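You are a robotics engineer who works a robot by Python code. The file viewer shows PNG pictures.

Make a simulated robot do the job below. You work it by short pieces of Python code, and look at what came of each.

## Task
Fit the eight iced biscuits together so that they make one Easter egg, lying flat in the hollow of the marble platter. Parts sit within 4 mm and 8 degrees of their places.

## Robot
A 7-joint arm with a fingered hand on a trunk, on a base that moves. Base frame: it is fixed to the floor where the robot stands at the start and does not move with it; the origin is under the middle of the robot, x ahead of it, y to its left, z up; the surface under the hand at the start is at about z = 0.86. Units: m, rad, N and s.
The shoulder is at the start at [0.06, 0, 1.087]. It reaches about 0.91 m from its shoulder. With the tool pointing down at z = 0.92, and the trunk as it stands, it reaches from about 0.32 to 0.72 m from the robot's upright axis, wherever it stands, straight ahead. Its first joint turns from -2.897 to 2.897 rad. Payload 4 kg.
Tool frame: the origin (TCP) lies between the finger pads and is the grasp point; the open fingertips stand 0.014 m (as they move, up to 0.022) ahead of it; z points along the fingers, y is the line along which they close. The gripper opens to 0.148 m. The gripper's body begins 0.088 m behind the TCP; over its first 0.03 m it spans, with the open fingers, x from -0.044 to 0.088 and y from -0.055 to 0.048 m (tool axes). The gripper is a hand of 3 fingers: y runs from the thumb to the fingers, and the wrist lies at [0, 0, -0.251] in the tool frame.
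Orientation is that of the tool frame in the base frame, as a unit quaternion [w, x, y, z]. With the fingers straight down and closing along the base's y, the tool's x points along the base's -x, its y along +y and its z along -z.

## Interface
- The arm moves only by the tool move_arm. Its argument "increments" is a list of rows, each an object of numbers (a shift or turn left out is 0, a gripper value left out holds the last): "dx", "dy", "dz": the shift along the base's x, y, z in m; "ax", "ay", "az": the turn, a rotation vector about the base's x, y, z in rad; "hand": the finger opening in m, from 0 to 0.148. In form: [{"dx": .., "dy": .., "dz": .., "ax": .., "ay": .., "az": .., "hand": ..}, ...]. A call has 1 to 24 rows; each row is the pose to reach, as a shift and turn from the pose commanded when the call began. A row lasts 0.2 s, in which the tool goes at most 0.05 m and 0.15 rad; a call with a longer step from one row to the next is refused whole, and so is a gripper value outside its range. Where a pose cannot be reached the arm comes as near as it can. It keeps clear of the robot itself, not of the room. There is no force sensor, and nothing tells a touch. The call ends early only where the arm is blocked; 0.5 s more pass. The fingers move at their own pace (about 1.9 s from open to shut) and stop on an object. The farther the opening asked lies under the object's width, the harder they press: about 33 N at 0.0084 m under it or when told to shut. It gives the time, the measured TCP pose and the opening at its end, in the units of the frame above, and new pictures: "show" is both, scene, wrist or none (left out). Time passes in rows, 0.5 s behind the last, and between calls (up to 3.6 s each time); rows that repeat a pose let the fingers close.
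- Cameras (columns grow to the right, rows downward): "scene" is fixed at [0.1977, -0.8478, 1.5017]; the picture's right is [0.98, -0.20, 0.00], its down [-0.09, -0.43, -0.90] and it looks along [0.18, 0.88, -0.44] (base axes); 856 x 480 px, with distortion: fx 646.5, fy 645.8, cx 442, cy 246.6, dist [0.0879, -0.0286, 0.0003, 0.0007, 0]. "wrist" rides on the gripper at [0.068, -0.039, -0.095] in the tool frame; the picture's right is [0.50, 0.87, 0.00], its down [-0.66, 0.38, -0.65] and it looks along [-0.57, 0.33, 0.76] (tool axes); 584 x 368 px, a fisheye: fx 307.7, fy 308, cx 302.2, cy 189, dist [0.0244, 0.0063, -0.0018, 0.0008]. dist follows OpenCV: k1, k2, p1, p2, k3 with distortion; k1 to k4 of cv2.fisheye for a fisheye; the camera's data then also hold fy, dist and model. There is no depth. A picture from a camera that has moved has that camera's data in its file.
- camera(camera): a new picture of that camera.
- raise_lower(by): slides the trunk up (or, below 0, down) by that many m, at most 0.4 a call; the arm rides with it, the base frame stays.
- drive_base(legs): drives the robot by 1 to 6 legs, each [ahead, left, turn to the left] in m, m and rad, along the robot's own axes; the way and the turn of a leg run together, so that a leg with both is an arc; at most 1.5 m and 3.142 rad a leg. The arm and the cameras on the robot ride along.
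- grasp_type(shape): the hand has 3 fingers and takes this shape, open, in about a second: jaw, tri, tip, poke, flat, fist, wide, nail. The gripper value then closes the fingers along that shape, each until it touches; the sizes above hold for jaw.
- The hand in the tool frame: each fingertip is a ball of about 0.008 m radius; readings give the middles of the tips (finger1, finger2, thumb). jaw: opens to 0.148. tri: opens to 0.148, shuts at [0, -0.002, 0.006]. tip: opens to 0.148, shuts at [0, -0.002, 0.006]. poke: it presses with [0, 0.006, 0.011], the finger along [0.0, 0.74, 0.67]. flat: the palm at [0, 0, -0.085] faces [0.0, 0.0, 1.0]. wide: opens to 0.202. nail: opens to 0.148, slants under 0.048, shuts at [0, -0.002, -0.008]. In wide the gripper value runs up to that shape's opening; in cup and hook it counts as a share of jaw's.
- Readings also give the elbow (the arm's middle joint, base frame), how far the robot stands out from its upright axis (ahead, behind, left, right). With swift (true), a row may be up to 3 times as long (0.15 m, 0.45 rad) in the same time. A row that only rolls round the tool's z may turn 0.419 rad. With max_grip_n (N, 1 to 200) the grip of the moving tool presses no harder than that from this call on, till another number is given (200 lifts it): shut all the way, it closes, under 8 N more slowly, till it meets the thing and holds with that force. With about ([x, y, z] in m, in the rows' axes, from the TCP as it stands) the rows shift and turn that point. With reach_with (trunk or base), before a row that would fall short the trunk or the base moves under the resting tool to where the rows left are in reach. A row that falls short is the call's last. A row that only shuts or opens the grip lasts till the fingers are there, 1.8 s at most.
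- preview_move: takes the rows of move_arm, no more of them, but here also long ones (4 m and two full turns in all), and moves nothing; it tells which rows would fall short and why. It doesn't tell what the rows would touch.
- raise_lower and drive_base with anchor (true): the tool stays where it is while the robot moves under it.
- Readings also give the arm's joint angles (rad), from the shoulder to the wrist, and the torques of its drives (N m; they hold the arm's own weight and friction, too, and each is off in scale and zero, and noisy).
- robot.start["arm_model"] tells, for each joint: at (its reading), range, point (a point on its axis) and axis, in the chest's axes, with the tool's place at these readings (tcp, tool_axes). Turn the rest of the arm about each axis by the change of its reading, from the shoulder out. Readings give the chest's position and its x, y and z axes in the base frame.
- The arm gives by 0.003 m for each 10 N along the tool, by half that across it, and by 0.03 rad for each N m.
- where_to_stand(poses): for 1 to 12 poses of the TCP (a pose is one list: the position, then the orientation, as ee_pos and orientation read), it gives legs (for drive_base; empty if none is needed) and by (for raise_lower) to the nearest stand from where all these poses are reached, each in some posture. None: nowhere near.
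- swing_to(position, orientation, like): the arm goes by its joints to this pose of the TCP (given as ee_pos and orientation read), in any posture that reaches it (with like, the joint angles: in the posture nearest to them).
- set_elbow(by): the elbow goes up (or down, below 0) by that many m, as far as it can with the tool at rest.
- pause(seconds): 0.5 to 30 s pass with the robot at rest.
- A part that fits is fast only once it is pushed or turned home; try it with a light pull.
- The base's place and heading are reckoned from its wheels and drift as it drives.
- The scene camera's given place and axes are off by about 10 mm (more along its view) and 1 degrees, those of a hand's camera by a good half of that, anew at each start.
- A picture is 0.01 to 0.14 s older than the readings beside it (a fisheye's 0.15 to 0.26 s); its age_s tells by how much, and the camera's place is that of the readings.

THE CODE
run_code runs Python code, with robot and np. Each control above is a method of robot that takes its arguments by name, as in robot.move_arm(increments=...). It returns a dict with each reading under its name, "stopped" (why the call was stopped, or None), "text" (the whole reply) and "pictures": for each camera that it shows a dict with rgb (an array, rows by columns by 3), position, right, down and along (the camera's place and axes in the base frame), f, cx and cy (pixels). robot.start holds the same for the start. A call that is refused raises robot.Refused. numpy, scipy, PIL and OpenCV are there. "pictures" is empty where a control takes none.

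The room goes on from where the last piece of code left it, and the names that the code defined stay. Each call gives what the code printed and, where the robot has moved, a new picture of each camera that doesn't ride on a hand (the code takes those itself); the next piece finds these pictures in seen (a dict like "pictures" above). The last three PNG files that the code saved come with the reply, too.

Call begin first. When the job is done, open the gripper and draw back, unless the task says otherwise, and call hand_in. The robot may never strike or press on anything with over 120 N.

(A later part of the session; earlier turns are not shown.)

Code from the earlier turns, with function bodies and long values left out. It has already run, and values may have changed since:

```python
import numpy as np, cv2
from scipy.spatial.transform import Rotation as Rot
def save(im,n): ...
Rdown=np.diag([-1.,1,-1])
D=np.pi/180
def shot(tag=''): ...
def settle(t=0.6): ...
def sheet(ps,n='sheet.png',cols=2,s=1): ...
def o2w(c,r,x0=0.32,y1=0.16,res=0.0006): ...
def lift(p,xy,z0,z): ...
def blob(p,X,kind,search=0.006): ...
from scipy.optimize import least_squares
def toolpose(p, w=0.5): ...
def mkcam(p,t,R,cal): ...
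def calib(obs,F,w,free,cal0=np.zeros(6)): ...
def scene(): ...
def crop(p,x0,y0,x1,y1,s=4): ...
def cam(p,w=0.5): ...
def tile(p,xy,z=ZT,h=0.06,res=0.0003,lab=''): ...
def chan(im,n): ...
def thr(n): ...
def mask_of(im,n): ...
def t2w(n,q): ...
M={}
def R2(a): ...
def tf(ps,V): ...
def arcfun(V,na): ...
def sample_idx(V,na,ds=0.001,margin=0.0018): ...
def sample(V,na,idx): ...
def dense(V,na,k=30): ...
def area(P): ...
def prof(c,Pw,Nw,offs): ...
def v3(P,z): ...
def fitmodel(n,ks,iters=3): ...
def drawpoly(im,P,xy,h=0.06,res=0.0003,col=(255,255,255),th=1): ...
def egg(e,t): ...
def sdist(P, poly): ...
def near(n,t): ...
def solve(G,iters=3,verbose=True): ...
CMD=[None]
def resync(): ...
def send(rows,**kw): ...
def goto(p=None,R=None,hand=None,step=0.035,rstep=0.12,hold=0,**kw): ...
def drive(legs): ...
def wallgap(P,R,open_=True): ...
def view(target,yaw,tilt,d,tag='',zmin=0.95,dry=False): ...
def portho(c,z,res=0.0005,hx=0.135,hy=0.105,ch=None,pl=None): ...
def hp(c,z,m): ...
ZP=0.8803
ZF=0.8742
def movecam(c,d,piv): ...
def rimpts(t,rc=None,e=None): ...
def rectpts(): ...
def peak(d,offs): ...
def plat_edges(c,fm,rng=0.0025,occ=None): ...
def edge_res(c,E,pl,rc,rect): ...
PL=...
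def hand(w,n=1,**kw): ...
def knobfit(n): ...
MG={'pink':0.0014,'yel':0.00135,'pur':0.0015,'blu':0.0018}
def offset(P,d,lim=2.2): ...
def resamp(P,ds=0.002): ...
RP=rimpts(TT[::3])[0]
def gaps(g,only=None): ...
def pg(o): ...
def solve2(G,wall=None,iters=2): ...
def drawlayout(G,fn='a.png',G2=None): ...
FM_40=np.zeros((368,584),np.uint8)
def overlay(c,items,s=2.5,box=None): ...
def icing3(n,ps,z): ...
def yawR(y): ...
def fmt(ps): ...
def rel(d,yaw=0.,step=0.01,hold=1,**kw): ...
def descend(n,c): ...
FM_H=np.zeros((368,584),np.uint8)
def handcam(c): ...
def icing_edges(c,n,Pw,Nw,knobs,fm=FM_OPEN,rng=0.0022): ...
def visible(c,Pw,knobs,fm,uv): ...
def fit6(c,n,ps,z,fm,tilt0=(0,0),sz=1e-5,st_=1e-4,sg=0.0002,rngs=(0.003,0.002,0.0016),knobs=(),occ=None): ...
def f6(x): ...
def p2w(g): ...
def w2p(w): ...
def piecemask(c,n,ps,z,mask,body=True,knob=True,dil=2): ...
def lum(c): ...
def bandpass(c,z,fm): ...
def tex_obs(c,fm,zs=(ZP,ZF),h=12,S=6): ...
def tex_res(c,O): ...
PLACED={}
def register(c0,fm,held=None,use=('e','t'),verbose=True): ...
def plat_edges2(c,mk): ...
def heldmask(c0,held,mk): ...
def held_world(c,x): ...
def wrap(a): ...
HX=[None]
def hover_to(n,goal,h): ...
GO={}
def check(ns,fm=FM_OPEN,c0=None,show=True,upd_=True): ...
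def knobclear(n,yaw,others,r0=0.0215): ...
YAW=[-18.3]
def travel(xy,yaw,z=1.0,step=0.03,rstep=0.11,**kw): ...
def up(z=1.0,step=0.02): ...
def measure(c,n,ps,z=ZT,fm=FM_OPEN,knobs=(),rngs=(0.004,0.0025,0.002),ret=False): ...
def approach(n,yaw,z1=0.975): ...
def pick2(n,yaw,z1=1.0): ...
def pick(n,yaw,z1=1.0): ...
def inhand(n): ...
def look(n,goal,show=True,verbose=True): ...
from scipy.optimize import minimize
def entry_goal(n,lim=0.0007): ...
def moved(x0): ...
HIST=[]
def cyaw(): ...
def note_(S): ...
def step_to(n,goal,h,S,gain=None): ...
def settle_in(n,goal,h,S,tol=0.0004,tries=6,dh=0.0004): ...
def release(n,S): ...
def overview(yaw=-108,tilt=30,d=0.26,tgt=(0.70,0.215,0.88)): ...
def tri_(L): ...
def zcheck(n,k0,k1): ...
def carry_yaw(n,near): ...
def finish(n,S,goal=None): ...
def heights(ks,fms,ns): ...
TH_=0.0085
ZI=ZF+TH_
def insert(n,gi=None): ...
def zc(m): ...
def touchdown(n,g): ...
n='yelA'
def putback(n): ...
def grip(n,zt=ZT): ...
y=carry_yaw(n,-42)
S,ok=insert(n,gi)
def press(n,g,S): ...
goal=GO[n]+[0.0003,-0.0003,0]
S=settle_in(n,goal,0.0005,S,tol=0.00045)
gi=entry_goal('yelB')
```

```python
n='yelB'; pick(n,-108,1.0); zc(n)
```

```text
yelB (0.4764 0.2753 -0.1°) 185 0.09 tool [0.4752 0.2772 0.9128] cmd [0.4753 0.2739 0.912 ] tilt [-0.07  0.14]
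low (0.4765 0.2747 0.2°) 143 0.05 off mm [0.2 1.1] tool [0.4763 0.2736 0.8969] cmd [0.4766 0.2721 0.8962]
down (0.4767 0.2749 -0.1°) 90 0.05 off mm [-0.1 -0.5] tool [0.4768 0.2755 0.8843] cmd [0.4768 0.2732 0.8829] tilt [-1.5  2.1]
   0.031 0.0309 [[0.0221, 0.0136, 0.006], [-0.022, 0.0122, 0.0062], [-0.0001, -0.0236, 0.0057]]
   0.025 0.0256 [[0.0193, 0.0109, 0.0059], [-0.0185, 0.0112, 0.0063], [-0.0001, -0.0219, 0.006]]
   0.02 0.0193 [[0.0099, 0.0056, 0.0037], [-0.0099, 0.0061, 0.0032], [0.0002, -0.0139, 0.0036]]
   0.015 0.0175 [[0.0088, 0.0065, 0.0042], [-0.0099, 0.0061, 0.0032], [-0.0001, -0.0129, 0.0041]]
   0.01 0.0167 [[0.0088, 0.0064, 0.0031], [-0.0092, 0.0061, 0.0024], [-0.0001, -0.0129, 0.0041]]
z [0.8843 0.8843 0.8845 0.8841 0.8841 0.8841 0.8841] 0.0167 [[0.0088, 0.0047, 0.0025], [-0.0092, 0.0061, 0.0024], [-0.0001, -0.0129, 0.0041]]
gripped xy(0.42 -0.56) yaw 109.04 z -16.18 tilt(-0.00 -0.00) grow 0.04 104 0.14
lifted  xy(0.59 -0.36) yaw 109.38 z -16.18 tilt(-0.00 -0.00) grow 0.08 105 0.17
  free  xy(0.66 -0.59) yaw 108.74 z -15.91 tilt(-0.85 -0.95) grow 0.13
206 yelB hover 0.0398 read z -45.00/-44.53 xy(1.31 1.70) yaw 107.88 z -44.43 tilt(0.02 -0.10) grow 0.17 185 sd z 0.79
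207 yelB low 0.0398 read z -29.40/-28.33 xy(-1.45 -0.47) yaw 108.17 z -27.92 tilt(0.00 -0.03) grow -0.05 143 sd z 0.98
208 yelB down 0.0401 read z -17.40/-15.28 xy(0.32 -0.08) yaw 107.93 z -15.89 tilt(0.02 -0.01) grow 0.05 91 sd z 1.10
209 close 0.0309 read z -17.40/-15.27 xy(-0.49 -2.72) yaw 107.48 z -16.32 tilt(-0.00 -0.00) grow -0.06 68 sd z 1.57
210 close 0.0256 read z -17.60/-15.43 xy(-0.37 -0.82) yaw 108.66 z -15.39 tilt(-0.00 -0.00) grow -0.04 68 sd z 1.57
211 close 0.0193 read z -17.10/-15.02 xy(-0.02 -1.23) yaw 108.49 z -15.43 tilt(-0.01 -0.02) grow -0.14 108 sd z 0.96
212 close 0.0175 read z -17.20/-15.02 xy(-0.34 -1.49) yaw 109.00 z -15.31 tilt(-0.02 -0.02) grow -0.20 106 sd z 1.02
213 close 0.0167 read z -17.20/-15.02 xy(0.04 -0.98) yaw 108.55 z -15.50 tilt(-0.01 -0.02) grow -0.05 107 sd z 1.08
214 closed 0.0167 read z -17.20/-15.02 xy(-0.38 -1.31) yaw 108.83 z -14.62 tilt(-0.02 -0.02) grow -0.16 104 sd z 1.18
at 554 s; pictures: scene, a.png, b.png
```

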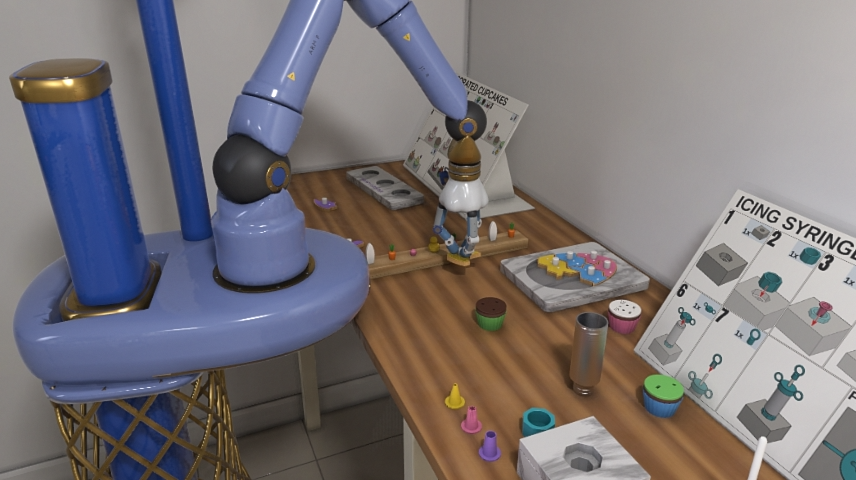

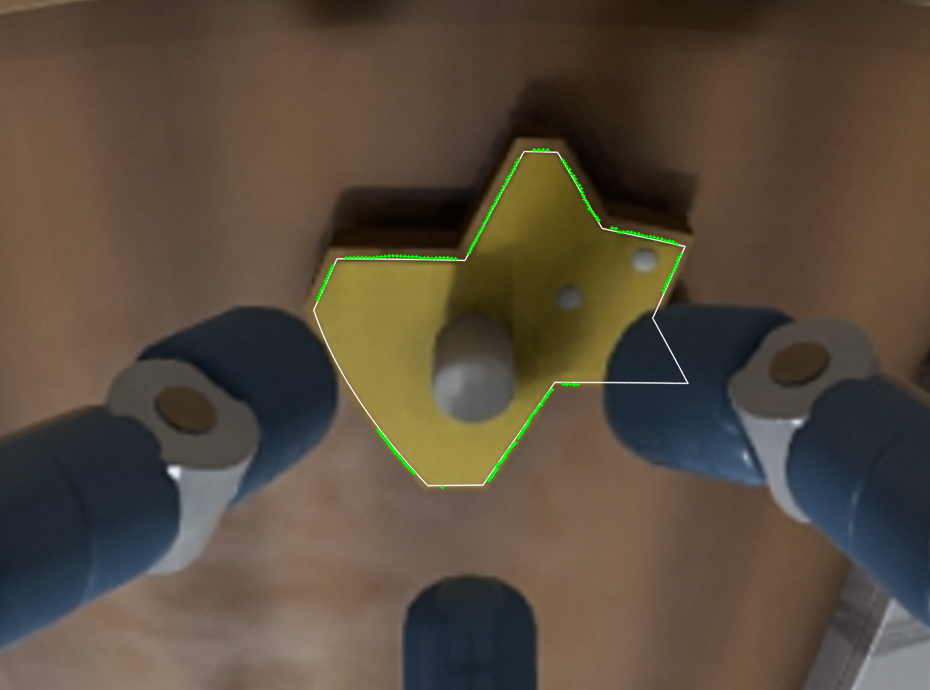

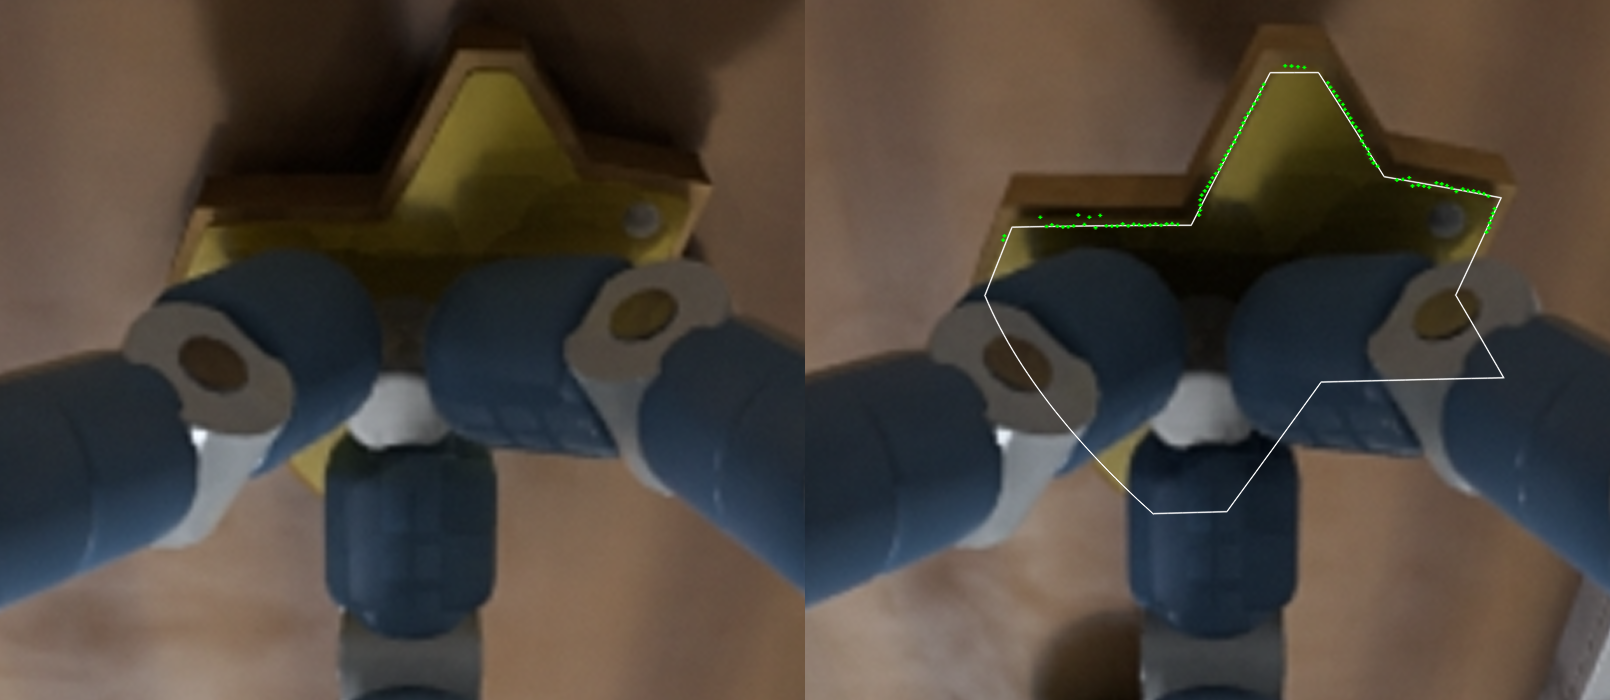

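```python
def freespot(n,dyaws=(0,-15,15,-30,30)):
    best=[]
    for da in dyaws:
        for x0 in [(-0.06,-0.03),(-0.07,0.0),(-0.065,0.02)]:
            f=lambda d:-min(gaps({**{m:g for m,g in PLACED.items() if g[0]<0.03},n:np.r_[d*1e-3,GO[n][2]+da*D]},only=n).values())
            s=minimize(f,np.array(x0)*1e3,method='Nelder-Mead',options=dict(xatol=0.3,fatol=1e-4,maxfev=60)); best.append((round(-s.fun*1e3,1),da,s.x.round(1)))
    best.sort(key=lambda b:-b[0]); return best
print(freespot(n)[:6])
HX[0][3]=-0.0159
up(0.97); y=carry_yaw(n,-50); print(y,knobclear(n,y,PLACED))
travel((0.63,0.19),y,0.96,step=0.025,rstep=0.09); settle(0.5); c=inhand(n)
x,inf=fit6(handcam(c),n,HX[0][:3],HX[0][3],FM_H); print(inf['mad'])
save(overlay(handcam(c),[(inf['line'],(255,255,255),'line'),(inf['W'],(0,255,0),'pts')],5,(190,65,420,240)),'b.png')
```

```text
[(np.float64(-1.4), 30, array([-59.7, -25.9])), (np.float64(-4.3), -15, array([-64.6, -24.4])), (np.float64(-4.8), 0, array([-70.,   0.])), (np.float64(-4.9), -15, array([-71.7,   6.1])), (np.float64(-4.9), 15, array([-65.6, -23.7])), (np.float64(-5.4), 15, array([-67.2,   0. ]))]
-51.174624370256474 0.016664271471864837
xy(0.43 -0.80) yaw 108.16 z -15.90 tilt(0.00 -0.00) grow 0.07 116 | free xy(0.38 -0.72) yaw 108.40 z -15.67 tilt(1.21 -0.50) grow 0.04
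0.14883914965220166
at 558 s; pictures: scene, b.png
```

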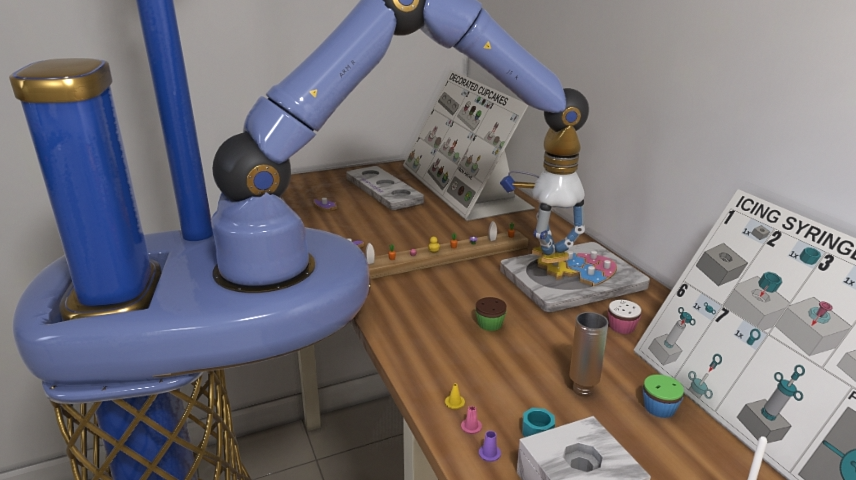

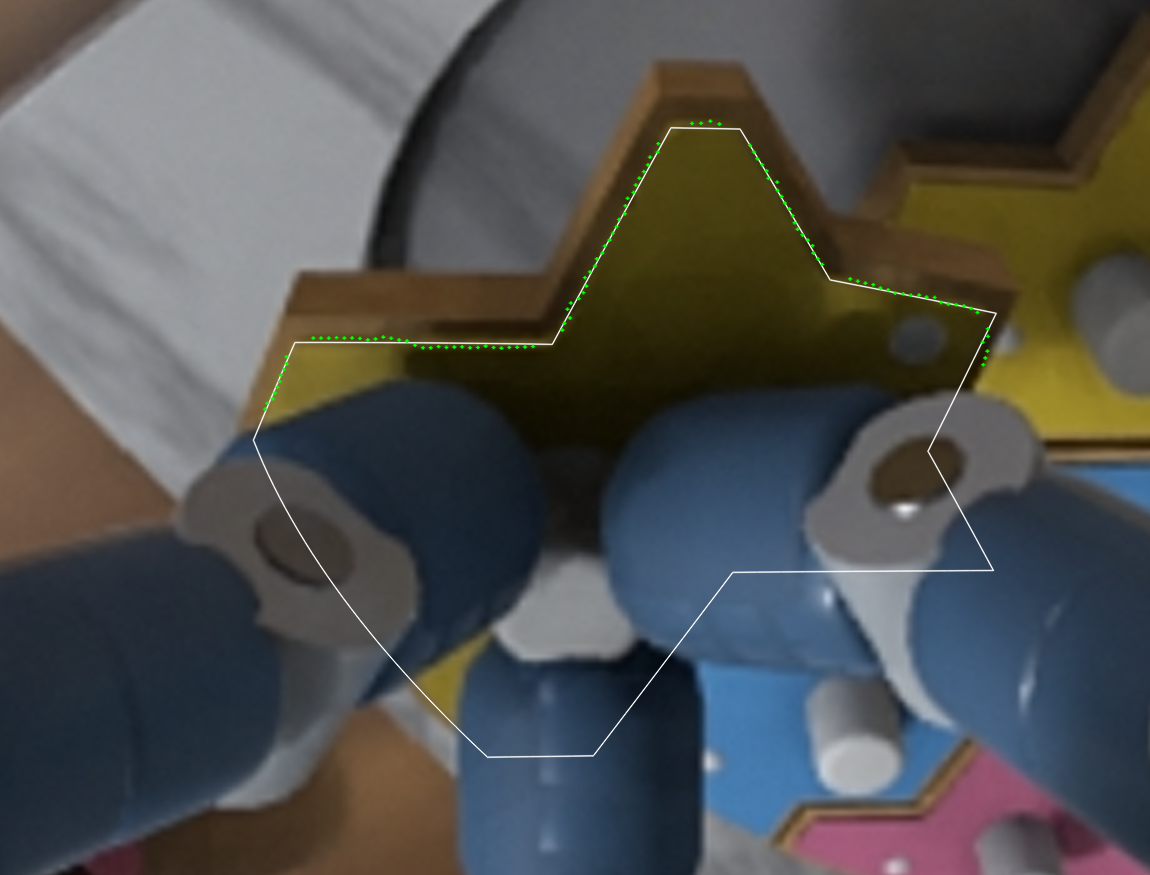

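```python
def fitdough(c,n,x,fm,show=None):
    # silhouette of the dough against grey marble: lower edge on near sides, upper edge on far sides
    m=M[n]; P,N=sample(m['V'],m['na'],sample_idx(m['V'],m['na'],0.0006,0.002)); P=P+N*MG[n[:-1]]
    x=x.copy(); x0=x.copy(); offs=np.arange(-0.0016,0.0016,0.0001); q=np.r_[x[:3],0]
    for it in range(2):
        Nw=v3(N@R2(q[2]).T,0); Pw=v3(tf(q[:3],P),x[3]); v=c['position']-Pw; sl=(v*Nw).sum(1)/v[:,2]
        Pw[:,2]=np.where(sl>0,x[3]-TH_,x[3]-0.0005)
        rgb,uv=prof(c,Pw,Nw,offs); ok=visible(c,Pw,[],fm,uv); f=rgb+4; g=(f[...,0]-f[...,2])/f.sum(2); d_=rgb[...,0]-rgb[...,2]
        ok&=(g[:,:4].mean(1)>0.14)&(g[:,:4].mean(1)<0.42)&(abs(g[:,-4:].mean(1))<0.05)
        e=np.full(len(P),np.nan)
        for i in np.where(ok)[0]: e[i]=peak(-np.gradient(d_[i]),offs)[0]
        ok&=~np.isnan(e)
        if ok.sum()<12: print('few dough edges'); return None
        W=(Pw+Nw*np.nan_to_num(e)[:,None])[ok]
        s=least_squares(lambda q: np.r_[((((W[:,:2]-q[:2])@R2(q[2])-P[ok])*N[ok]).sum(1)-q[3])/0.0003,(q[:3]-x0[:3])/[0.003,0.003,0.1],q[3]/0.0002],q,loss='soft_l1',x_scale=[.001,.001,.03,.001]); q=s.x
    print('   dough xy(%.2f %.2f) yaw %.2f grow %.2f n %d sd'%(q[0]*1e3,q[1]*1e3,wrap(q[2])/D,q[3]*1e3,ok.sum()),(np.sqrt(np.diag(np.linalg.inv(s.jac.T@s.jac)))*[1e3,1e3,57,1e3]).round(2))
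    return q,W
def touchdown(n,g,h0=ZP-ZF):
    hover_to(n,g,h0+0.012); HIST.clear()
    S=look(n,g,verbose=False); S=step_to(n,g,h0+0.005,S); HIST.clear(); S=step_to(n,g,h0+0.003,S)
    hs=[]; note_(S); b=np.mean([x[0][2] for x in HIST])
    for hc in [0.0012,0.0,-0.001,-0.002]:
        rel([0,0,ZI+h0+hc-b-CMD[0][0][2]],step=0.003); print('aim h %.1f'%(hc*1e3),end=''); S=look(n,g,verbose=False); hs.append(S[2]-ZI-h0)
    print('h over support',(np.array(hs)*1e3).round(2)); return S,hs
gt=np.array([-0.094,-0.066,GO[n][2]])
S,hs=touchdown(n,gt)
fitdough(handcam(S[0]),n,HX[0],FM_H);
```

```text
hover [0.6153 0.1437 0.9167] -50.0 wall 0.178 every row is in reach

  hand xy(0.35 -0.83) yaw 108.21 z -15.90 tilt(0.00 0.00) grow 0.05 116 | err (0.91 -0.39) 0.07 deg | h 17.84 | gaps {'wall': -53.6}
cmd [ 0.91 -0.39 -6.74] 0.07  hand xy(0.40 -0.76) yaw 108.32 z -15.90 tilt(0.00 0.00) grow 0.10 115 | err (-0.40 0.15) -0.05 deg | h 12.03 | gaps {'wall': -53.3}
cmd [-0.4   0.15 -2.93] -0.05  hand xy(0.33 -0.99) yaw 109.02 z -15.90 tilt(0.00 -0.00) grow 0.06 116 | err (0.74 -0.08) -0.75 deg | h 8.92 | gaps {'wall': -53.8}
aim h 1.2  hand xy(0.29 -1.08) yaw 108.92 z -15.90 tilt(0.00 0.00) grow 0.04 117 | err (0.73 -0.14) -0.64 deg | h 6.77 | gaps {'wall': -53.7}
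aim h 0.0  hand xy(0.26 -1.19) yaw 108.82 z -15.90 tilt(0.00 0.00) grow 0.02 117 | err (0.71 -0.14) -0.55 deg | h 6.24 | gaps {'wall': -53.7}
aim h -1.0  hand xy(0.36 -1.10) yaw 108.84 z -15.90 tilt(-0.00 -0.00) grow 0.07 116 | err (0.58 -0.07) -0.56 deg | h 6.12 | gaps {'wall': -53.7}
aim h -2.0  hand xy(0.41 -1.06) yaw 108.79 z -15.90 tilt(-0.00 -0.00) grow 0.05 116 | err (0.49 -0.06) -0.51 deg | h 5.90 | gaps {'wall': -53.7}
h over support [ 0.67  0.14  0.02 -0.2 ]
   dough xy(0.11 -1.14) yaw 109.32 grow -0.02 n 94 sd [0.09 0.08 0.14 0.07]
at 568 s; pictures: scene, a.png
```

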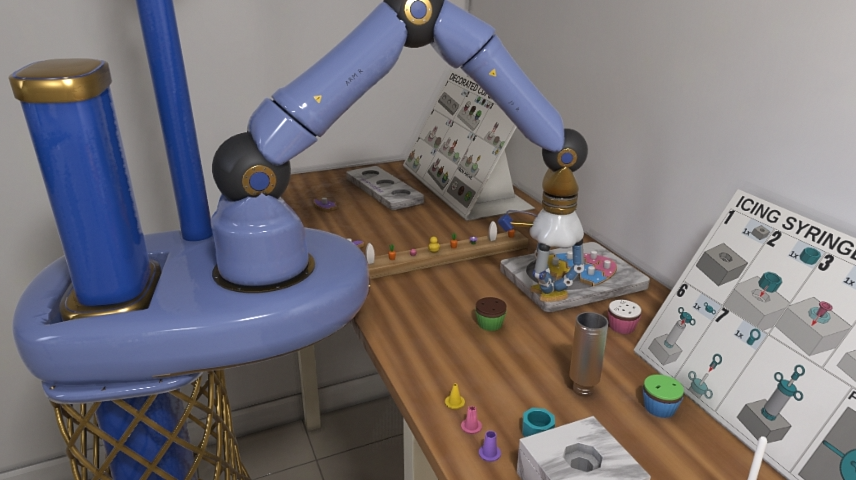

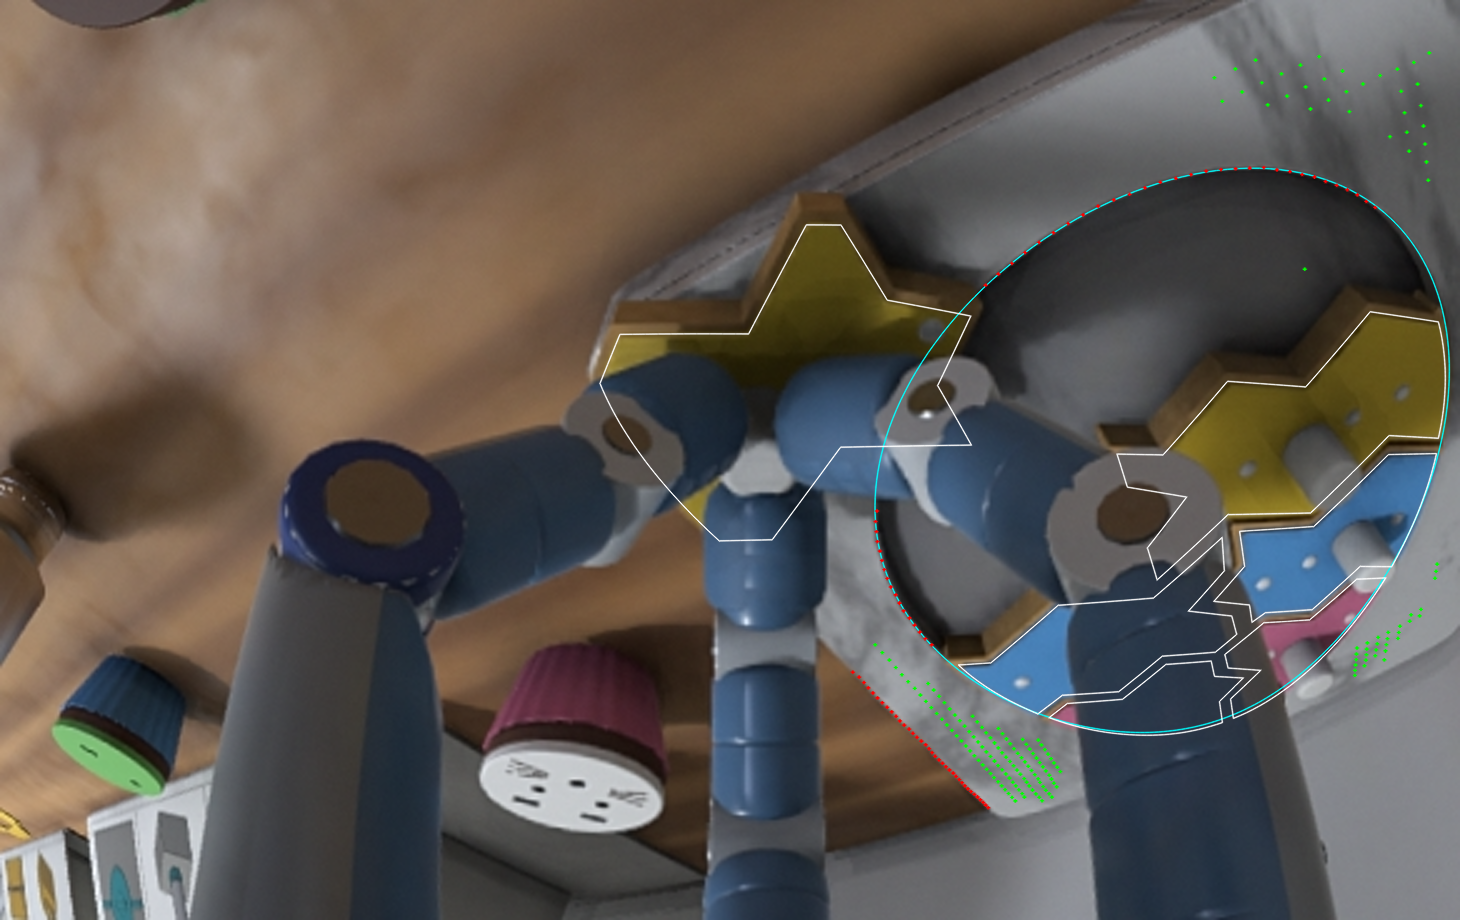

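```python
HX[0][3]-=0.0001
import io, contextlib
def look(n,goal,show=True,verbose=True):
    settle(0.5); c0=cam(shot(n+' look')); h=handcam(c0)
    x,inf=fit6(h,n,HX[0][:3],HX[0][3],FM_H); HX[0]=x; x=x.copy()
    with contextlib.redirect_stdout(io.StringIO()): q=fitdough(h,n,x,FM_H)
    dd=''
    if q is not None and len(q[1])>45:
        d=q[0][:3]-x[:3]; dd='dough(%.2f %.2f %.2f n%d)'%(d[0]*1e3,d[1]*1e3,d[2]/D,len(q[1]))
        if np.linalg.norm(d[:2])<0.0008 and abs(d[2])<1.5*D: x[:3]+=d*0.45
    c=register(c0,FM_H,(n,x),verbose=verbose); w,z=held_world(c,x); g=w2p(w)
    err=np.r_[p2w(goal)[:2]-w[:2],wrap(goal[2]-g[2])]
    gp=gaps({**PLACED,n:g},only=n); x=HX[0]
    print('  hand(%.2f %.2f %.2f)'%(x[0]*1e3,x[1]*1e3,wrap(x[2])/D),dd,'| err (%.2f %.2f) %.2f deg | h %.2f'%(err[0]*1e3,err[1]*1e3,err[2]/D,(z-ZI)*1e3),'| gaps',{(a if a!=n else b):round(float(v)*1e3,1) for (a,b),v in gp.items()})
    if show:
        it=[(v3(tf(PL,RP),ZP),(0,255,255),'line'),(v3(tf(w,resamp(dense(M[n]['V'],M[n]['na']))),z),(255,255,255),'line')]
        it+=[(icing3(m,p2w(gg),ZI),(255,255,255),'line') for m,gg in PLACED.items()]
        save(overlay(c,it,2.5),'a.png')
    return c,g,z,err
rel([0,0,0.01],step=0.004); rel([0,0,0.035],step=0.012)
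gi=entry_goal(n)+[0,-0.00015,0]
hover_to(n,gi,0.016)
S,ok=insert(n,gi); print(ok)
```

```text
entry goal shift [-0.16  0.09  0.23]
{'bluA-yelB': 1.34, 'yelA-yelB': 0.95, 'yelB-wall': 0.95}
hover [0.6777 0.1782 0.9147] -50.4 wall 0.11 every row is in reach

  hand(0.28 -1.16 108.55) dough(-0.19 -0.07 0.05 n83) | err (0.48 0.29) -0.04 deg | h 14.29 | gaps {'bluA': 1.9, 'yelA': 0.8, 'wall': 0.6}
cmd [ 0.48  0.29 -2.49] -0.04  hand(0.27 -1.15 108.55) dough(-0.19 -0.19 -0.05 n74) | err (0.26 -0.76) 0.00 deg | h 11.95 | gaps {'bluA': 1.1, 'yelA': 0.4, 'wall': 1.6}
cmd [ 0.15 -0.43 -1.58] 0.0  hand(0.25 -1.16 108.54) dough(-0.19 -0.20 -0.05 n80) | err (-0.57 -0.90) 0.01 deg | h 11.13 | gaps {'bluA': 0.4, 'yelA': -0.0, 'wall': 1.5}
cmd [-0.25 -0.39 -0.16] 0.01  hand(0.30 -1.12 108.61) dough(-0.24 -0.19 -0.04 n81) | err (-0.67 -0.92) -0.06 deg | h 11.14 | gaps {'bluA': 0.3, 'yelA': -0.1, 'wall': 1.5}
cmd [-0.15 -0.18 -0.87] -0.03  hand(0.32 -1.11 108.56) dough(-0.23 -0.23 -0.11 n78) | err (-0.54 -0.02) 0.03 deg | h 9.74 | gaps {'bluA': 1.0, 'yelA': 0.7, 'wall': 0.6}
cmd [-0.2  -0.01 -2.72] 0.01  hand(0.27 -1.16 108.59) dough(-0.17 -0.23 -0.28 n67) | err (0.43 -0.27) 0.08 deg | h 7.42 | gaps {'bluA': 1.6, 'yelA': 0.6, 'wall': 1.1}
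cmd [ 0.14 -0.09 -2.64] 0.02  hand(0.33 -1.11 108.61) dough(-0.23 -0.28 -0.35 n67) | err (0.42 0.61) 0.09 deg | h 4.99 | gaps {'bluA': 1.9, 'yelA': 1.1, 'wall': 0.3}
cmd [ 0.11  0.11 -2.51] 0.03  hand(0.36 -1.05 108.57) dough(-0.27 -0.30 -0.25 n67) | err (0.99 -0.69) 0.08 deg | h 2.63 | gaps {'bluA': 1.7, 'yelA': -0.1, 'wall': 1.5}
True
at 580 s; pictures: scene, a.png
```

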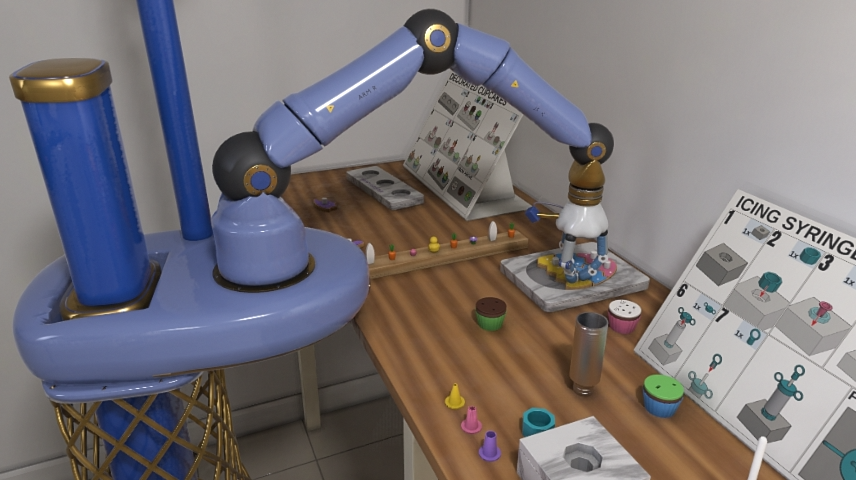

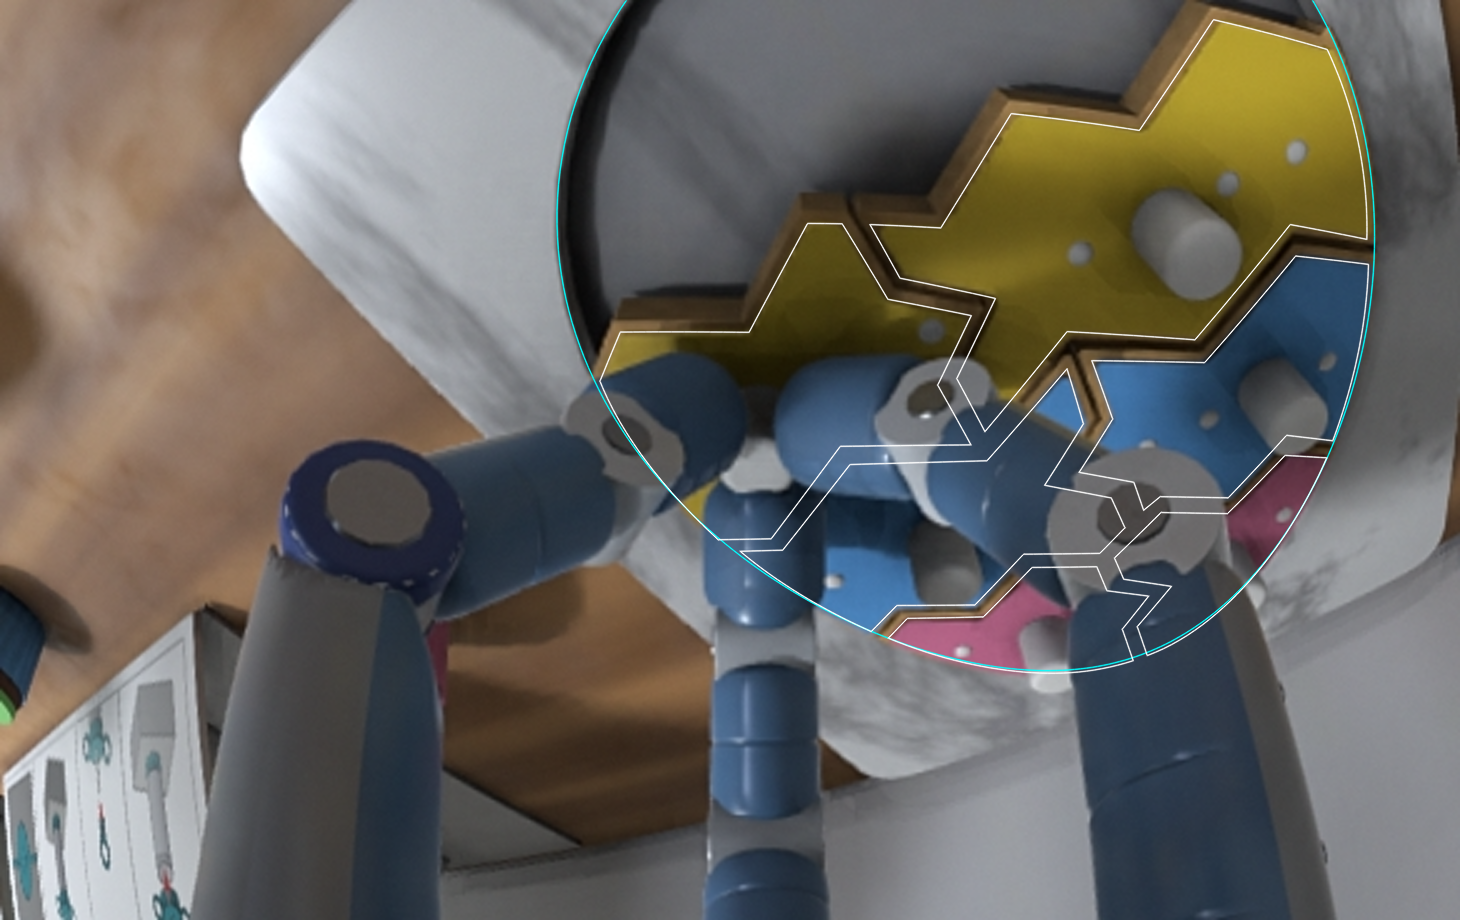

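```python
S=finish(n,S,GO[n]+[0.0003,-0.0001,0])
c,out=release(n,S); YAW[0]=-50
c=overview(tgt=(0.67,0.21,0.88))
for m in ['purB','purA']: entry_goal(m)
```

```text
{'bluA-yelB': 1.14, 'yelA-yelB': 0.63, 'yelB-wall': 0.65}
cmd [ 1.02 -0.15 -1.09] -0.17  hand(0.32 -1.05 108.84) dough(-0.22 -0.27 -0.29 n67) | err (0.35 -0.56) 0.09 deg | h 1.29 | gaps {'bluA': 1.1, 'yelA': 0.3, 'wall': 1.3}
cmd [ 0.13 -0.21 -0.86] 0.03  hand(0.30 -1.12 108.83) dough(-0.17 -0.17 0.03 n67) | err (0.28 -0.16) -0.04 deg | h 0.89 | gaps {'bluA': 1.2, 'yelA': 0.7, 'wall': 0.9}
   pinkB off goal (0.33 -0.45) 0.18 deg n 87 mad 0.08 grow -0.22
   pinkA off goal (0.51 0.26) 0.46 deg n 39 mad 0.06 grow -0.07
   bluA off goal (0.56 -0.20) 0.09 deg n 177 mad 0.16 grow 0.31
   bluB off goal (0.67 -0.27) 0.42 deg n 204 mad 0.06 grow 0.22
   yelA off goal (-0.33 -0.14) 0.05 deg n 332 mad 0.16 grow 0.08
   yelB off goal (-0.21 -0.34) 0.56 deg n 221 mad 0.13 grow 0.01
{'pinkB-wall': 0.48, 'pinkB-pinkA': 0.96, 'pinkB-bluA': 1.01, 'pinkA-wall': 1.06, 'pinkA-bluA': 0.97, 'pinkA-bluB': 0.23, 'bluA-wall': 0.32, 'bluA-bluB': 0.96, 'bluA-yelA': 1.35, 'bluA-yelB': 1.8, 'bluB-wall': 0.8, 'bluB-yelA': 1.74, 'yelA-wall': 1.0, 'yelA-yelB': 1.49, 'yelB-wall': 0.53}
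   pinkB off goal (0.16 -0.23) 0.20 deg n 251 mad 0.08 grow -0.09
   pinkA off goal (0.24 -0.76) -0.39 deg n 251 mad 0.12 grow -0.12
   bluA off goal (0.18 -0.32) -0.24 deg n 308 mad 0.14 grow 0.17
   bluB off goal (0.52 -0.50) 0.22 deg n 257 mad 0.07 grow 0.18
   yelA off goal (-0.57 -0.27) -0.14 deg n 395 mad 0.11 grow 0.16
   yelB off goal (-0.44 -0.51) 0.54 deg n 286 mad 0.10 grow 0.21
{'pinkB-wall': 0.76, 'pinkB-pinkA': 0.87, 'pinkB-bluA': 0.94, 'pinkA-wall': 1.01, 'pinkA-bluA': 1.3, 'pinkA-bluB': 0.59, 'bluA-wall': 0.3, 'bluA-bluB': 0.78, 'bluA-yelA': 1.54, 'bluA-yelB': 1.62, 'bluB-wall': 1.14, 'bluB-yelA': 1.76, 'yelA-wall': 1.05, 'yelA-yelB': 1.62, 'yelB-wall': 0.33}
entry goal shift [-0.03 -0.05  0.16]
{'yelA-purB': 0.74, 'purB-wall': 0.77}
entry goal shift [-0.32 -0.05 -0.13]
{'yelA-purA': 0.87, 'yelB-purA': 0.72, 'purA-wall': 0.76}
at 595 s; pictures: scene, a.png, b.png
```

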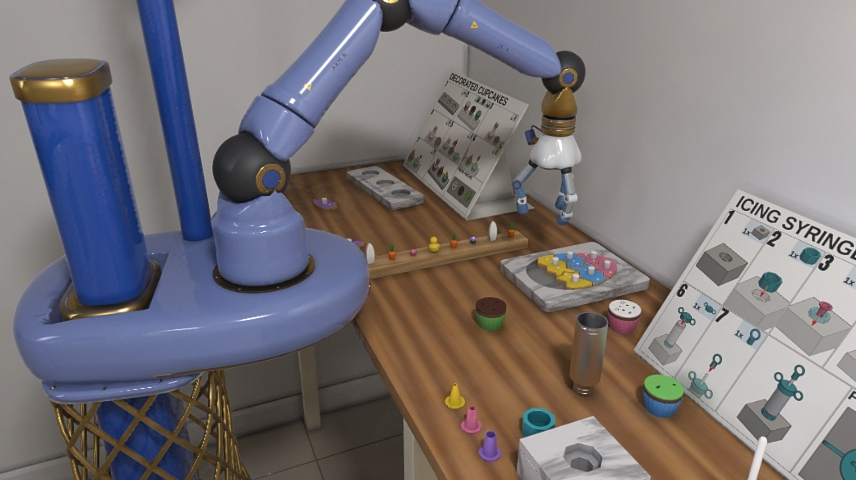

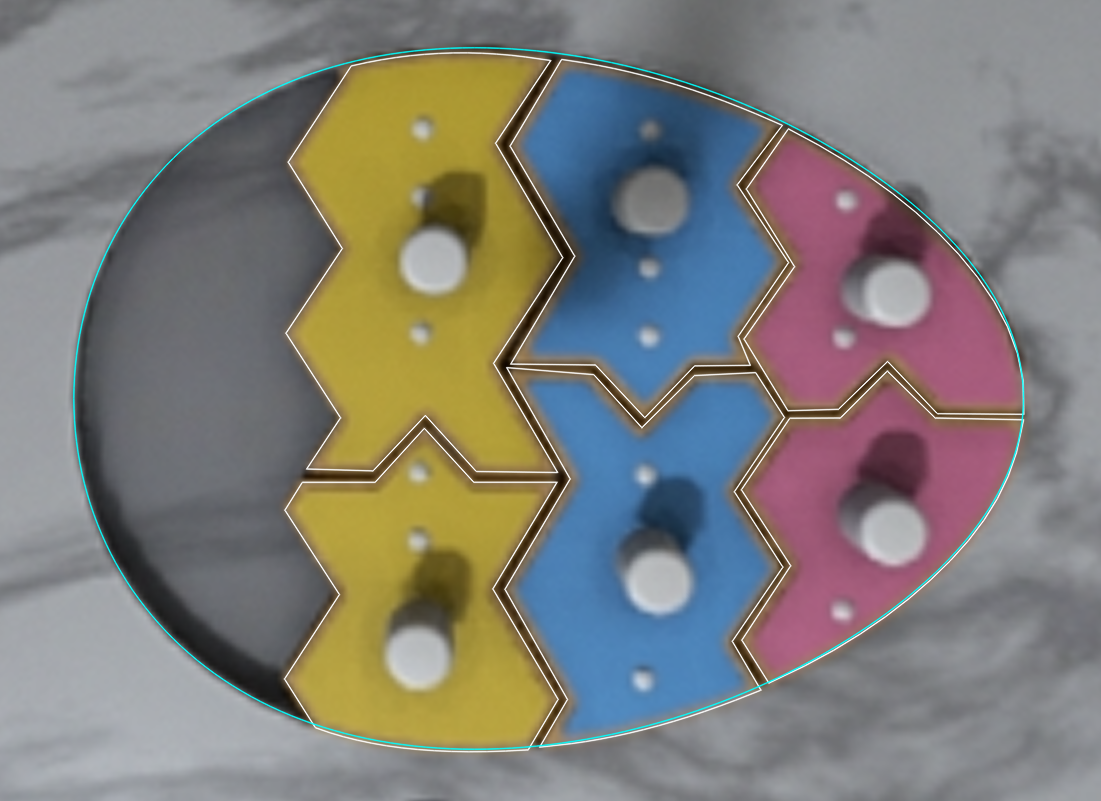

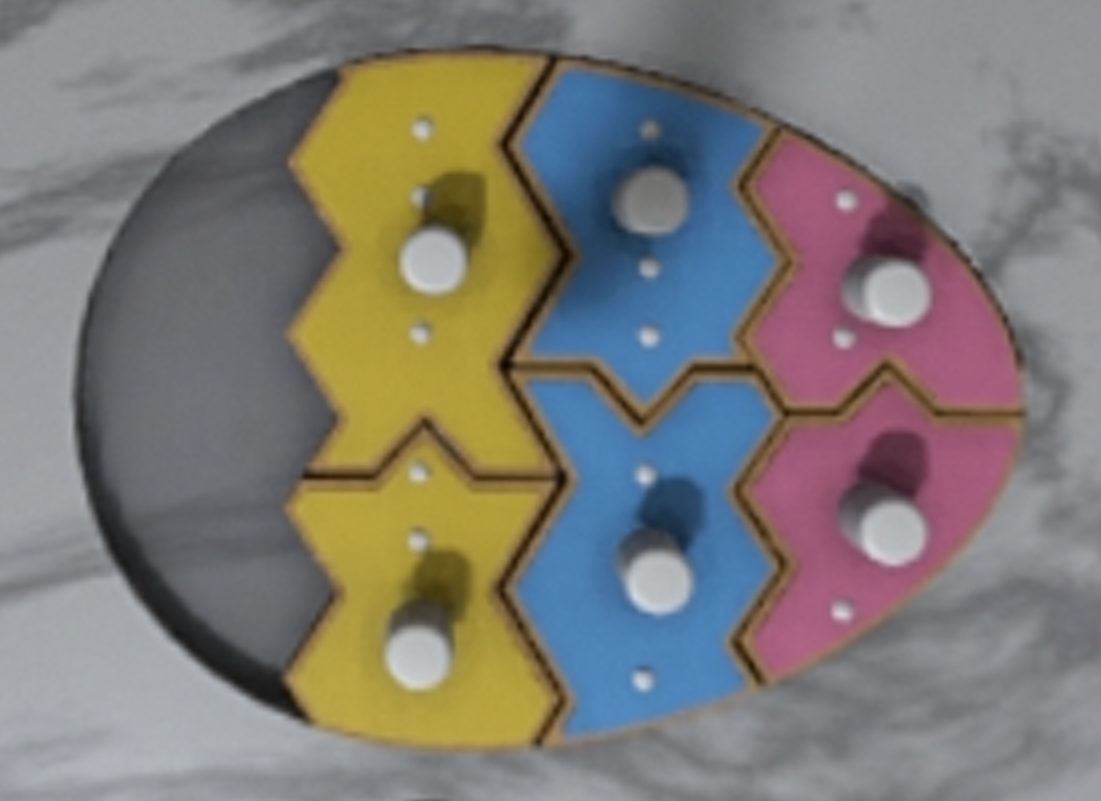

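```python
def regrip(n,yaw):
    w=p2w(PLACED[n]); travel(w[:2],yaw,0.96,hand=0.04)
    goto([w[0],w[1],ZI+0.042],step=0.012)
    c,_=check([n],FM_40,show=False); hand(0.028,2); w=p2w(PLACED[n]); B=[c['t']-CMD[0][0]]
    for zz in [0.032,0.024,0.016]:
        goto(np.r_[w[:2],ZI+zz]-np.mean(B[-2:],0),step=0.004,hold=1); settle(0.5); c=register(cam(shot('regrip')),FM_40|FM_H,verbose=False); B.append(c['t']-CMD[0][0])
        print('  off',((w[:2]-c['t'][:2])*1e3).round(1),'z',((c['t'][2]-ZI)*1e3).round(1))
    for ww in [0.021,0.015,0.010]: hand(ww,2)
    settle(0.5); c0=cam(shot('regrip')); c=register(c0,FM_H,verbose=False); yw=Rot.from_matrix(c['R']@Rdown.T).as_rotvec()[2]
    x,inf=fit6(handcam(c0),n,[0,0,w[2]-yw],ZI-c['t'][2],FM_H,rngs=(0.003,0.002,0.0016)); HX[0]=x; print('  regripped',f6(x),inf['n'])
    PLACED.pop(n); HIST.clear()
def shift(n,yaw,goal):
    regrip(n,yaw); pg(gaps({**PLACED,n:goal},only=n))
    rel([0,0,0.001],step=0.003); S=look(n,goal,verbose=False)
    S=step_to(n,goal,0.0012,S); S=step_to(n,goal,0.0005,S); S=settle_in(n,goal,0.0005,S,tol=0.00045)
    return release(n,S)
c,out=shift('yelA',-48,GO['yelA']+[0.0010,-0.0002,0])
```

```text
yelA off goal (-0.35 -0.17) -0.35 deg n 232 mad 0.12 grow 0.03
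  off [-0.6 -1.5] z 32.9
  off [0.3 0.7] z 24.7
  off [0.6 1.2] z 16.5
  regripped xy(0.30 -0.52) yaw 34.05 z -15.83 tilt(-0.00 0.00) grow 0.27 129
{'bluA-yelA': 0.02, 'bluB-yelA': 0.56, 'yelB-yelA': 0.46, 'yelA-wall': 1.2}
  hand(0.29 -0.60 34.10) dough(-0.09 -0.55 0.07 n122) | err (2.05 1.99) -0.77 deg | h 0.68 | gaps {'bluA': 2.2, 'bluB': 2.1, 'yelB': 0.7, 'wall': 2.3}
cmd [2.05 1.99 0.52] -0.77  hand(0.27 -0.63 34.46) dough(0.11 0.17 0.34 n87) | err (-0.70 0.43) -0.42 deg | h 1.42 | gaps {'bluA': -0.6, 'bluB': -0.1, 'yelB': -0.6, 'wall': 1.7}
cmd [-0.4   0.24 -0.83] -0.24  hand(0.21 -0.80 34.72) dough(0.08 0.24 0.48 n85) | err (-0.71 0.25) -0.74 deg | h 0.70 | gaps {'bluA': -1.0, 'bluB': 0.1, 'yelB': -0.6, 'wall': 1.5}
cmd [-0.31  0.11  0.31] -0.32  hand(0.20 -0.82 35.03) dough(0.14 0.06 0.33 n145) | err (0.10 -0.10) -0.47 deg | h -0.02 | gaps {'bluA': -0.4, 'bluB': 0.7, 'yelB': 0.4, 'wall': 1.0}
   pinkB off goal (0.74 -0.77) 0.22 deg n 47 mad 0.11 grow 0.14
   pinkA off goal (0.34 -0.81) -0.78 deg n 155 mad 0.15 grow -0.08
   bluA off goal (0.97 -0.17) -0.44 deg n 155 mad 0.06 grow 0.14
   bluB off goal (0.93 -0.69) 0.18 deg n 135 mad 0.07 grow 0.36
   yelB off goal (-0.02 -0.82) 0.23 deg n 9 mad 0.05 grow -0.00
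   yelA off goal (0.31 0.17) 0.72 deg n 237 mad 0.12 grow -0.06
{'pinkB-wall': 0.76, 'pinkB-pinkA': 0.72, 'pinkB-bluA': 0.29, 'pinkA-wall': 1.06, 'pinkA-bluA': 0.5, 'pinkA-bluB': 0.51, 'bluA-wall': 0.09, 'bluA-bluB': 0.31, 'bluA-yelB': 2.12, 'bluA-yelA': 0.64, 'bluB-wall': 1.14, 'bluB-yelA': 1.28, 'yelB-wall': 0.33, 'yelB-yelA': 0.88, 'yelA-wall': 0.74}
at 618 s; pictures: scene, a.png
```

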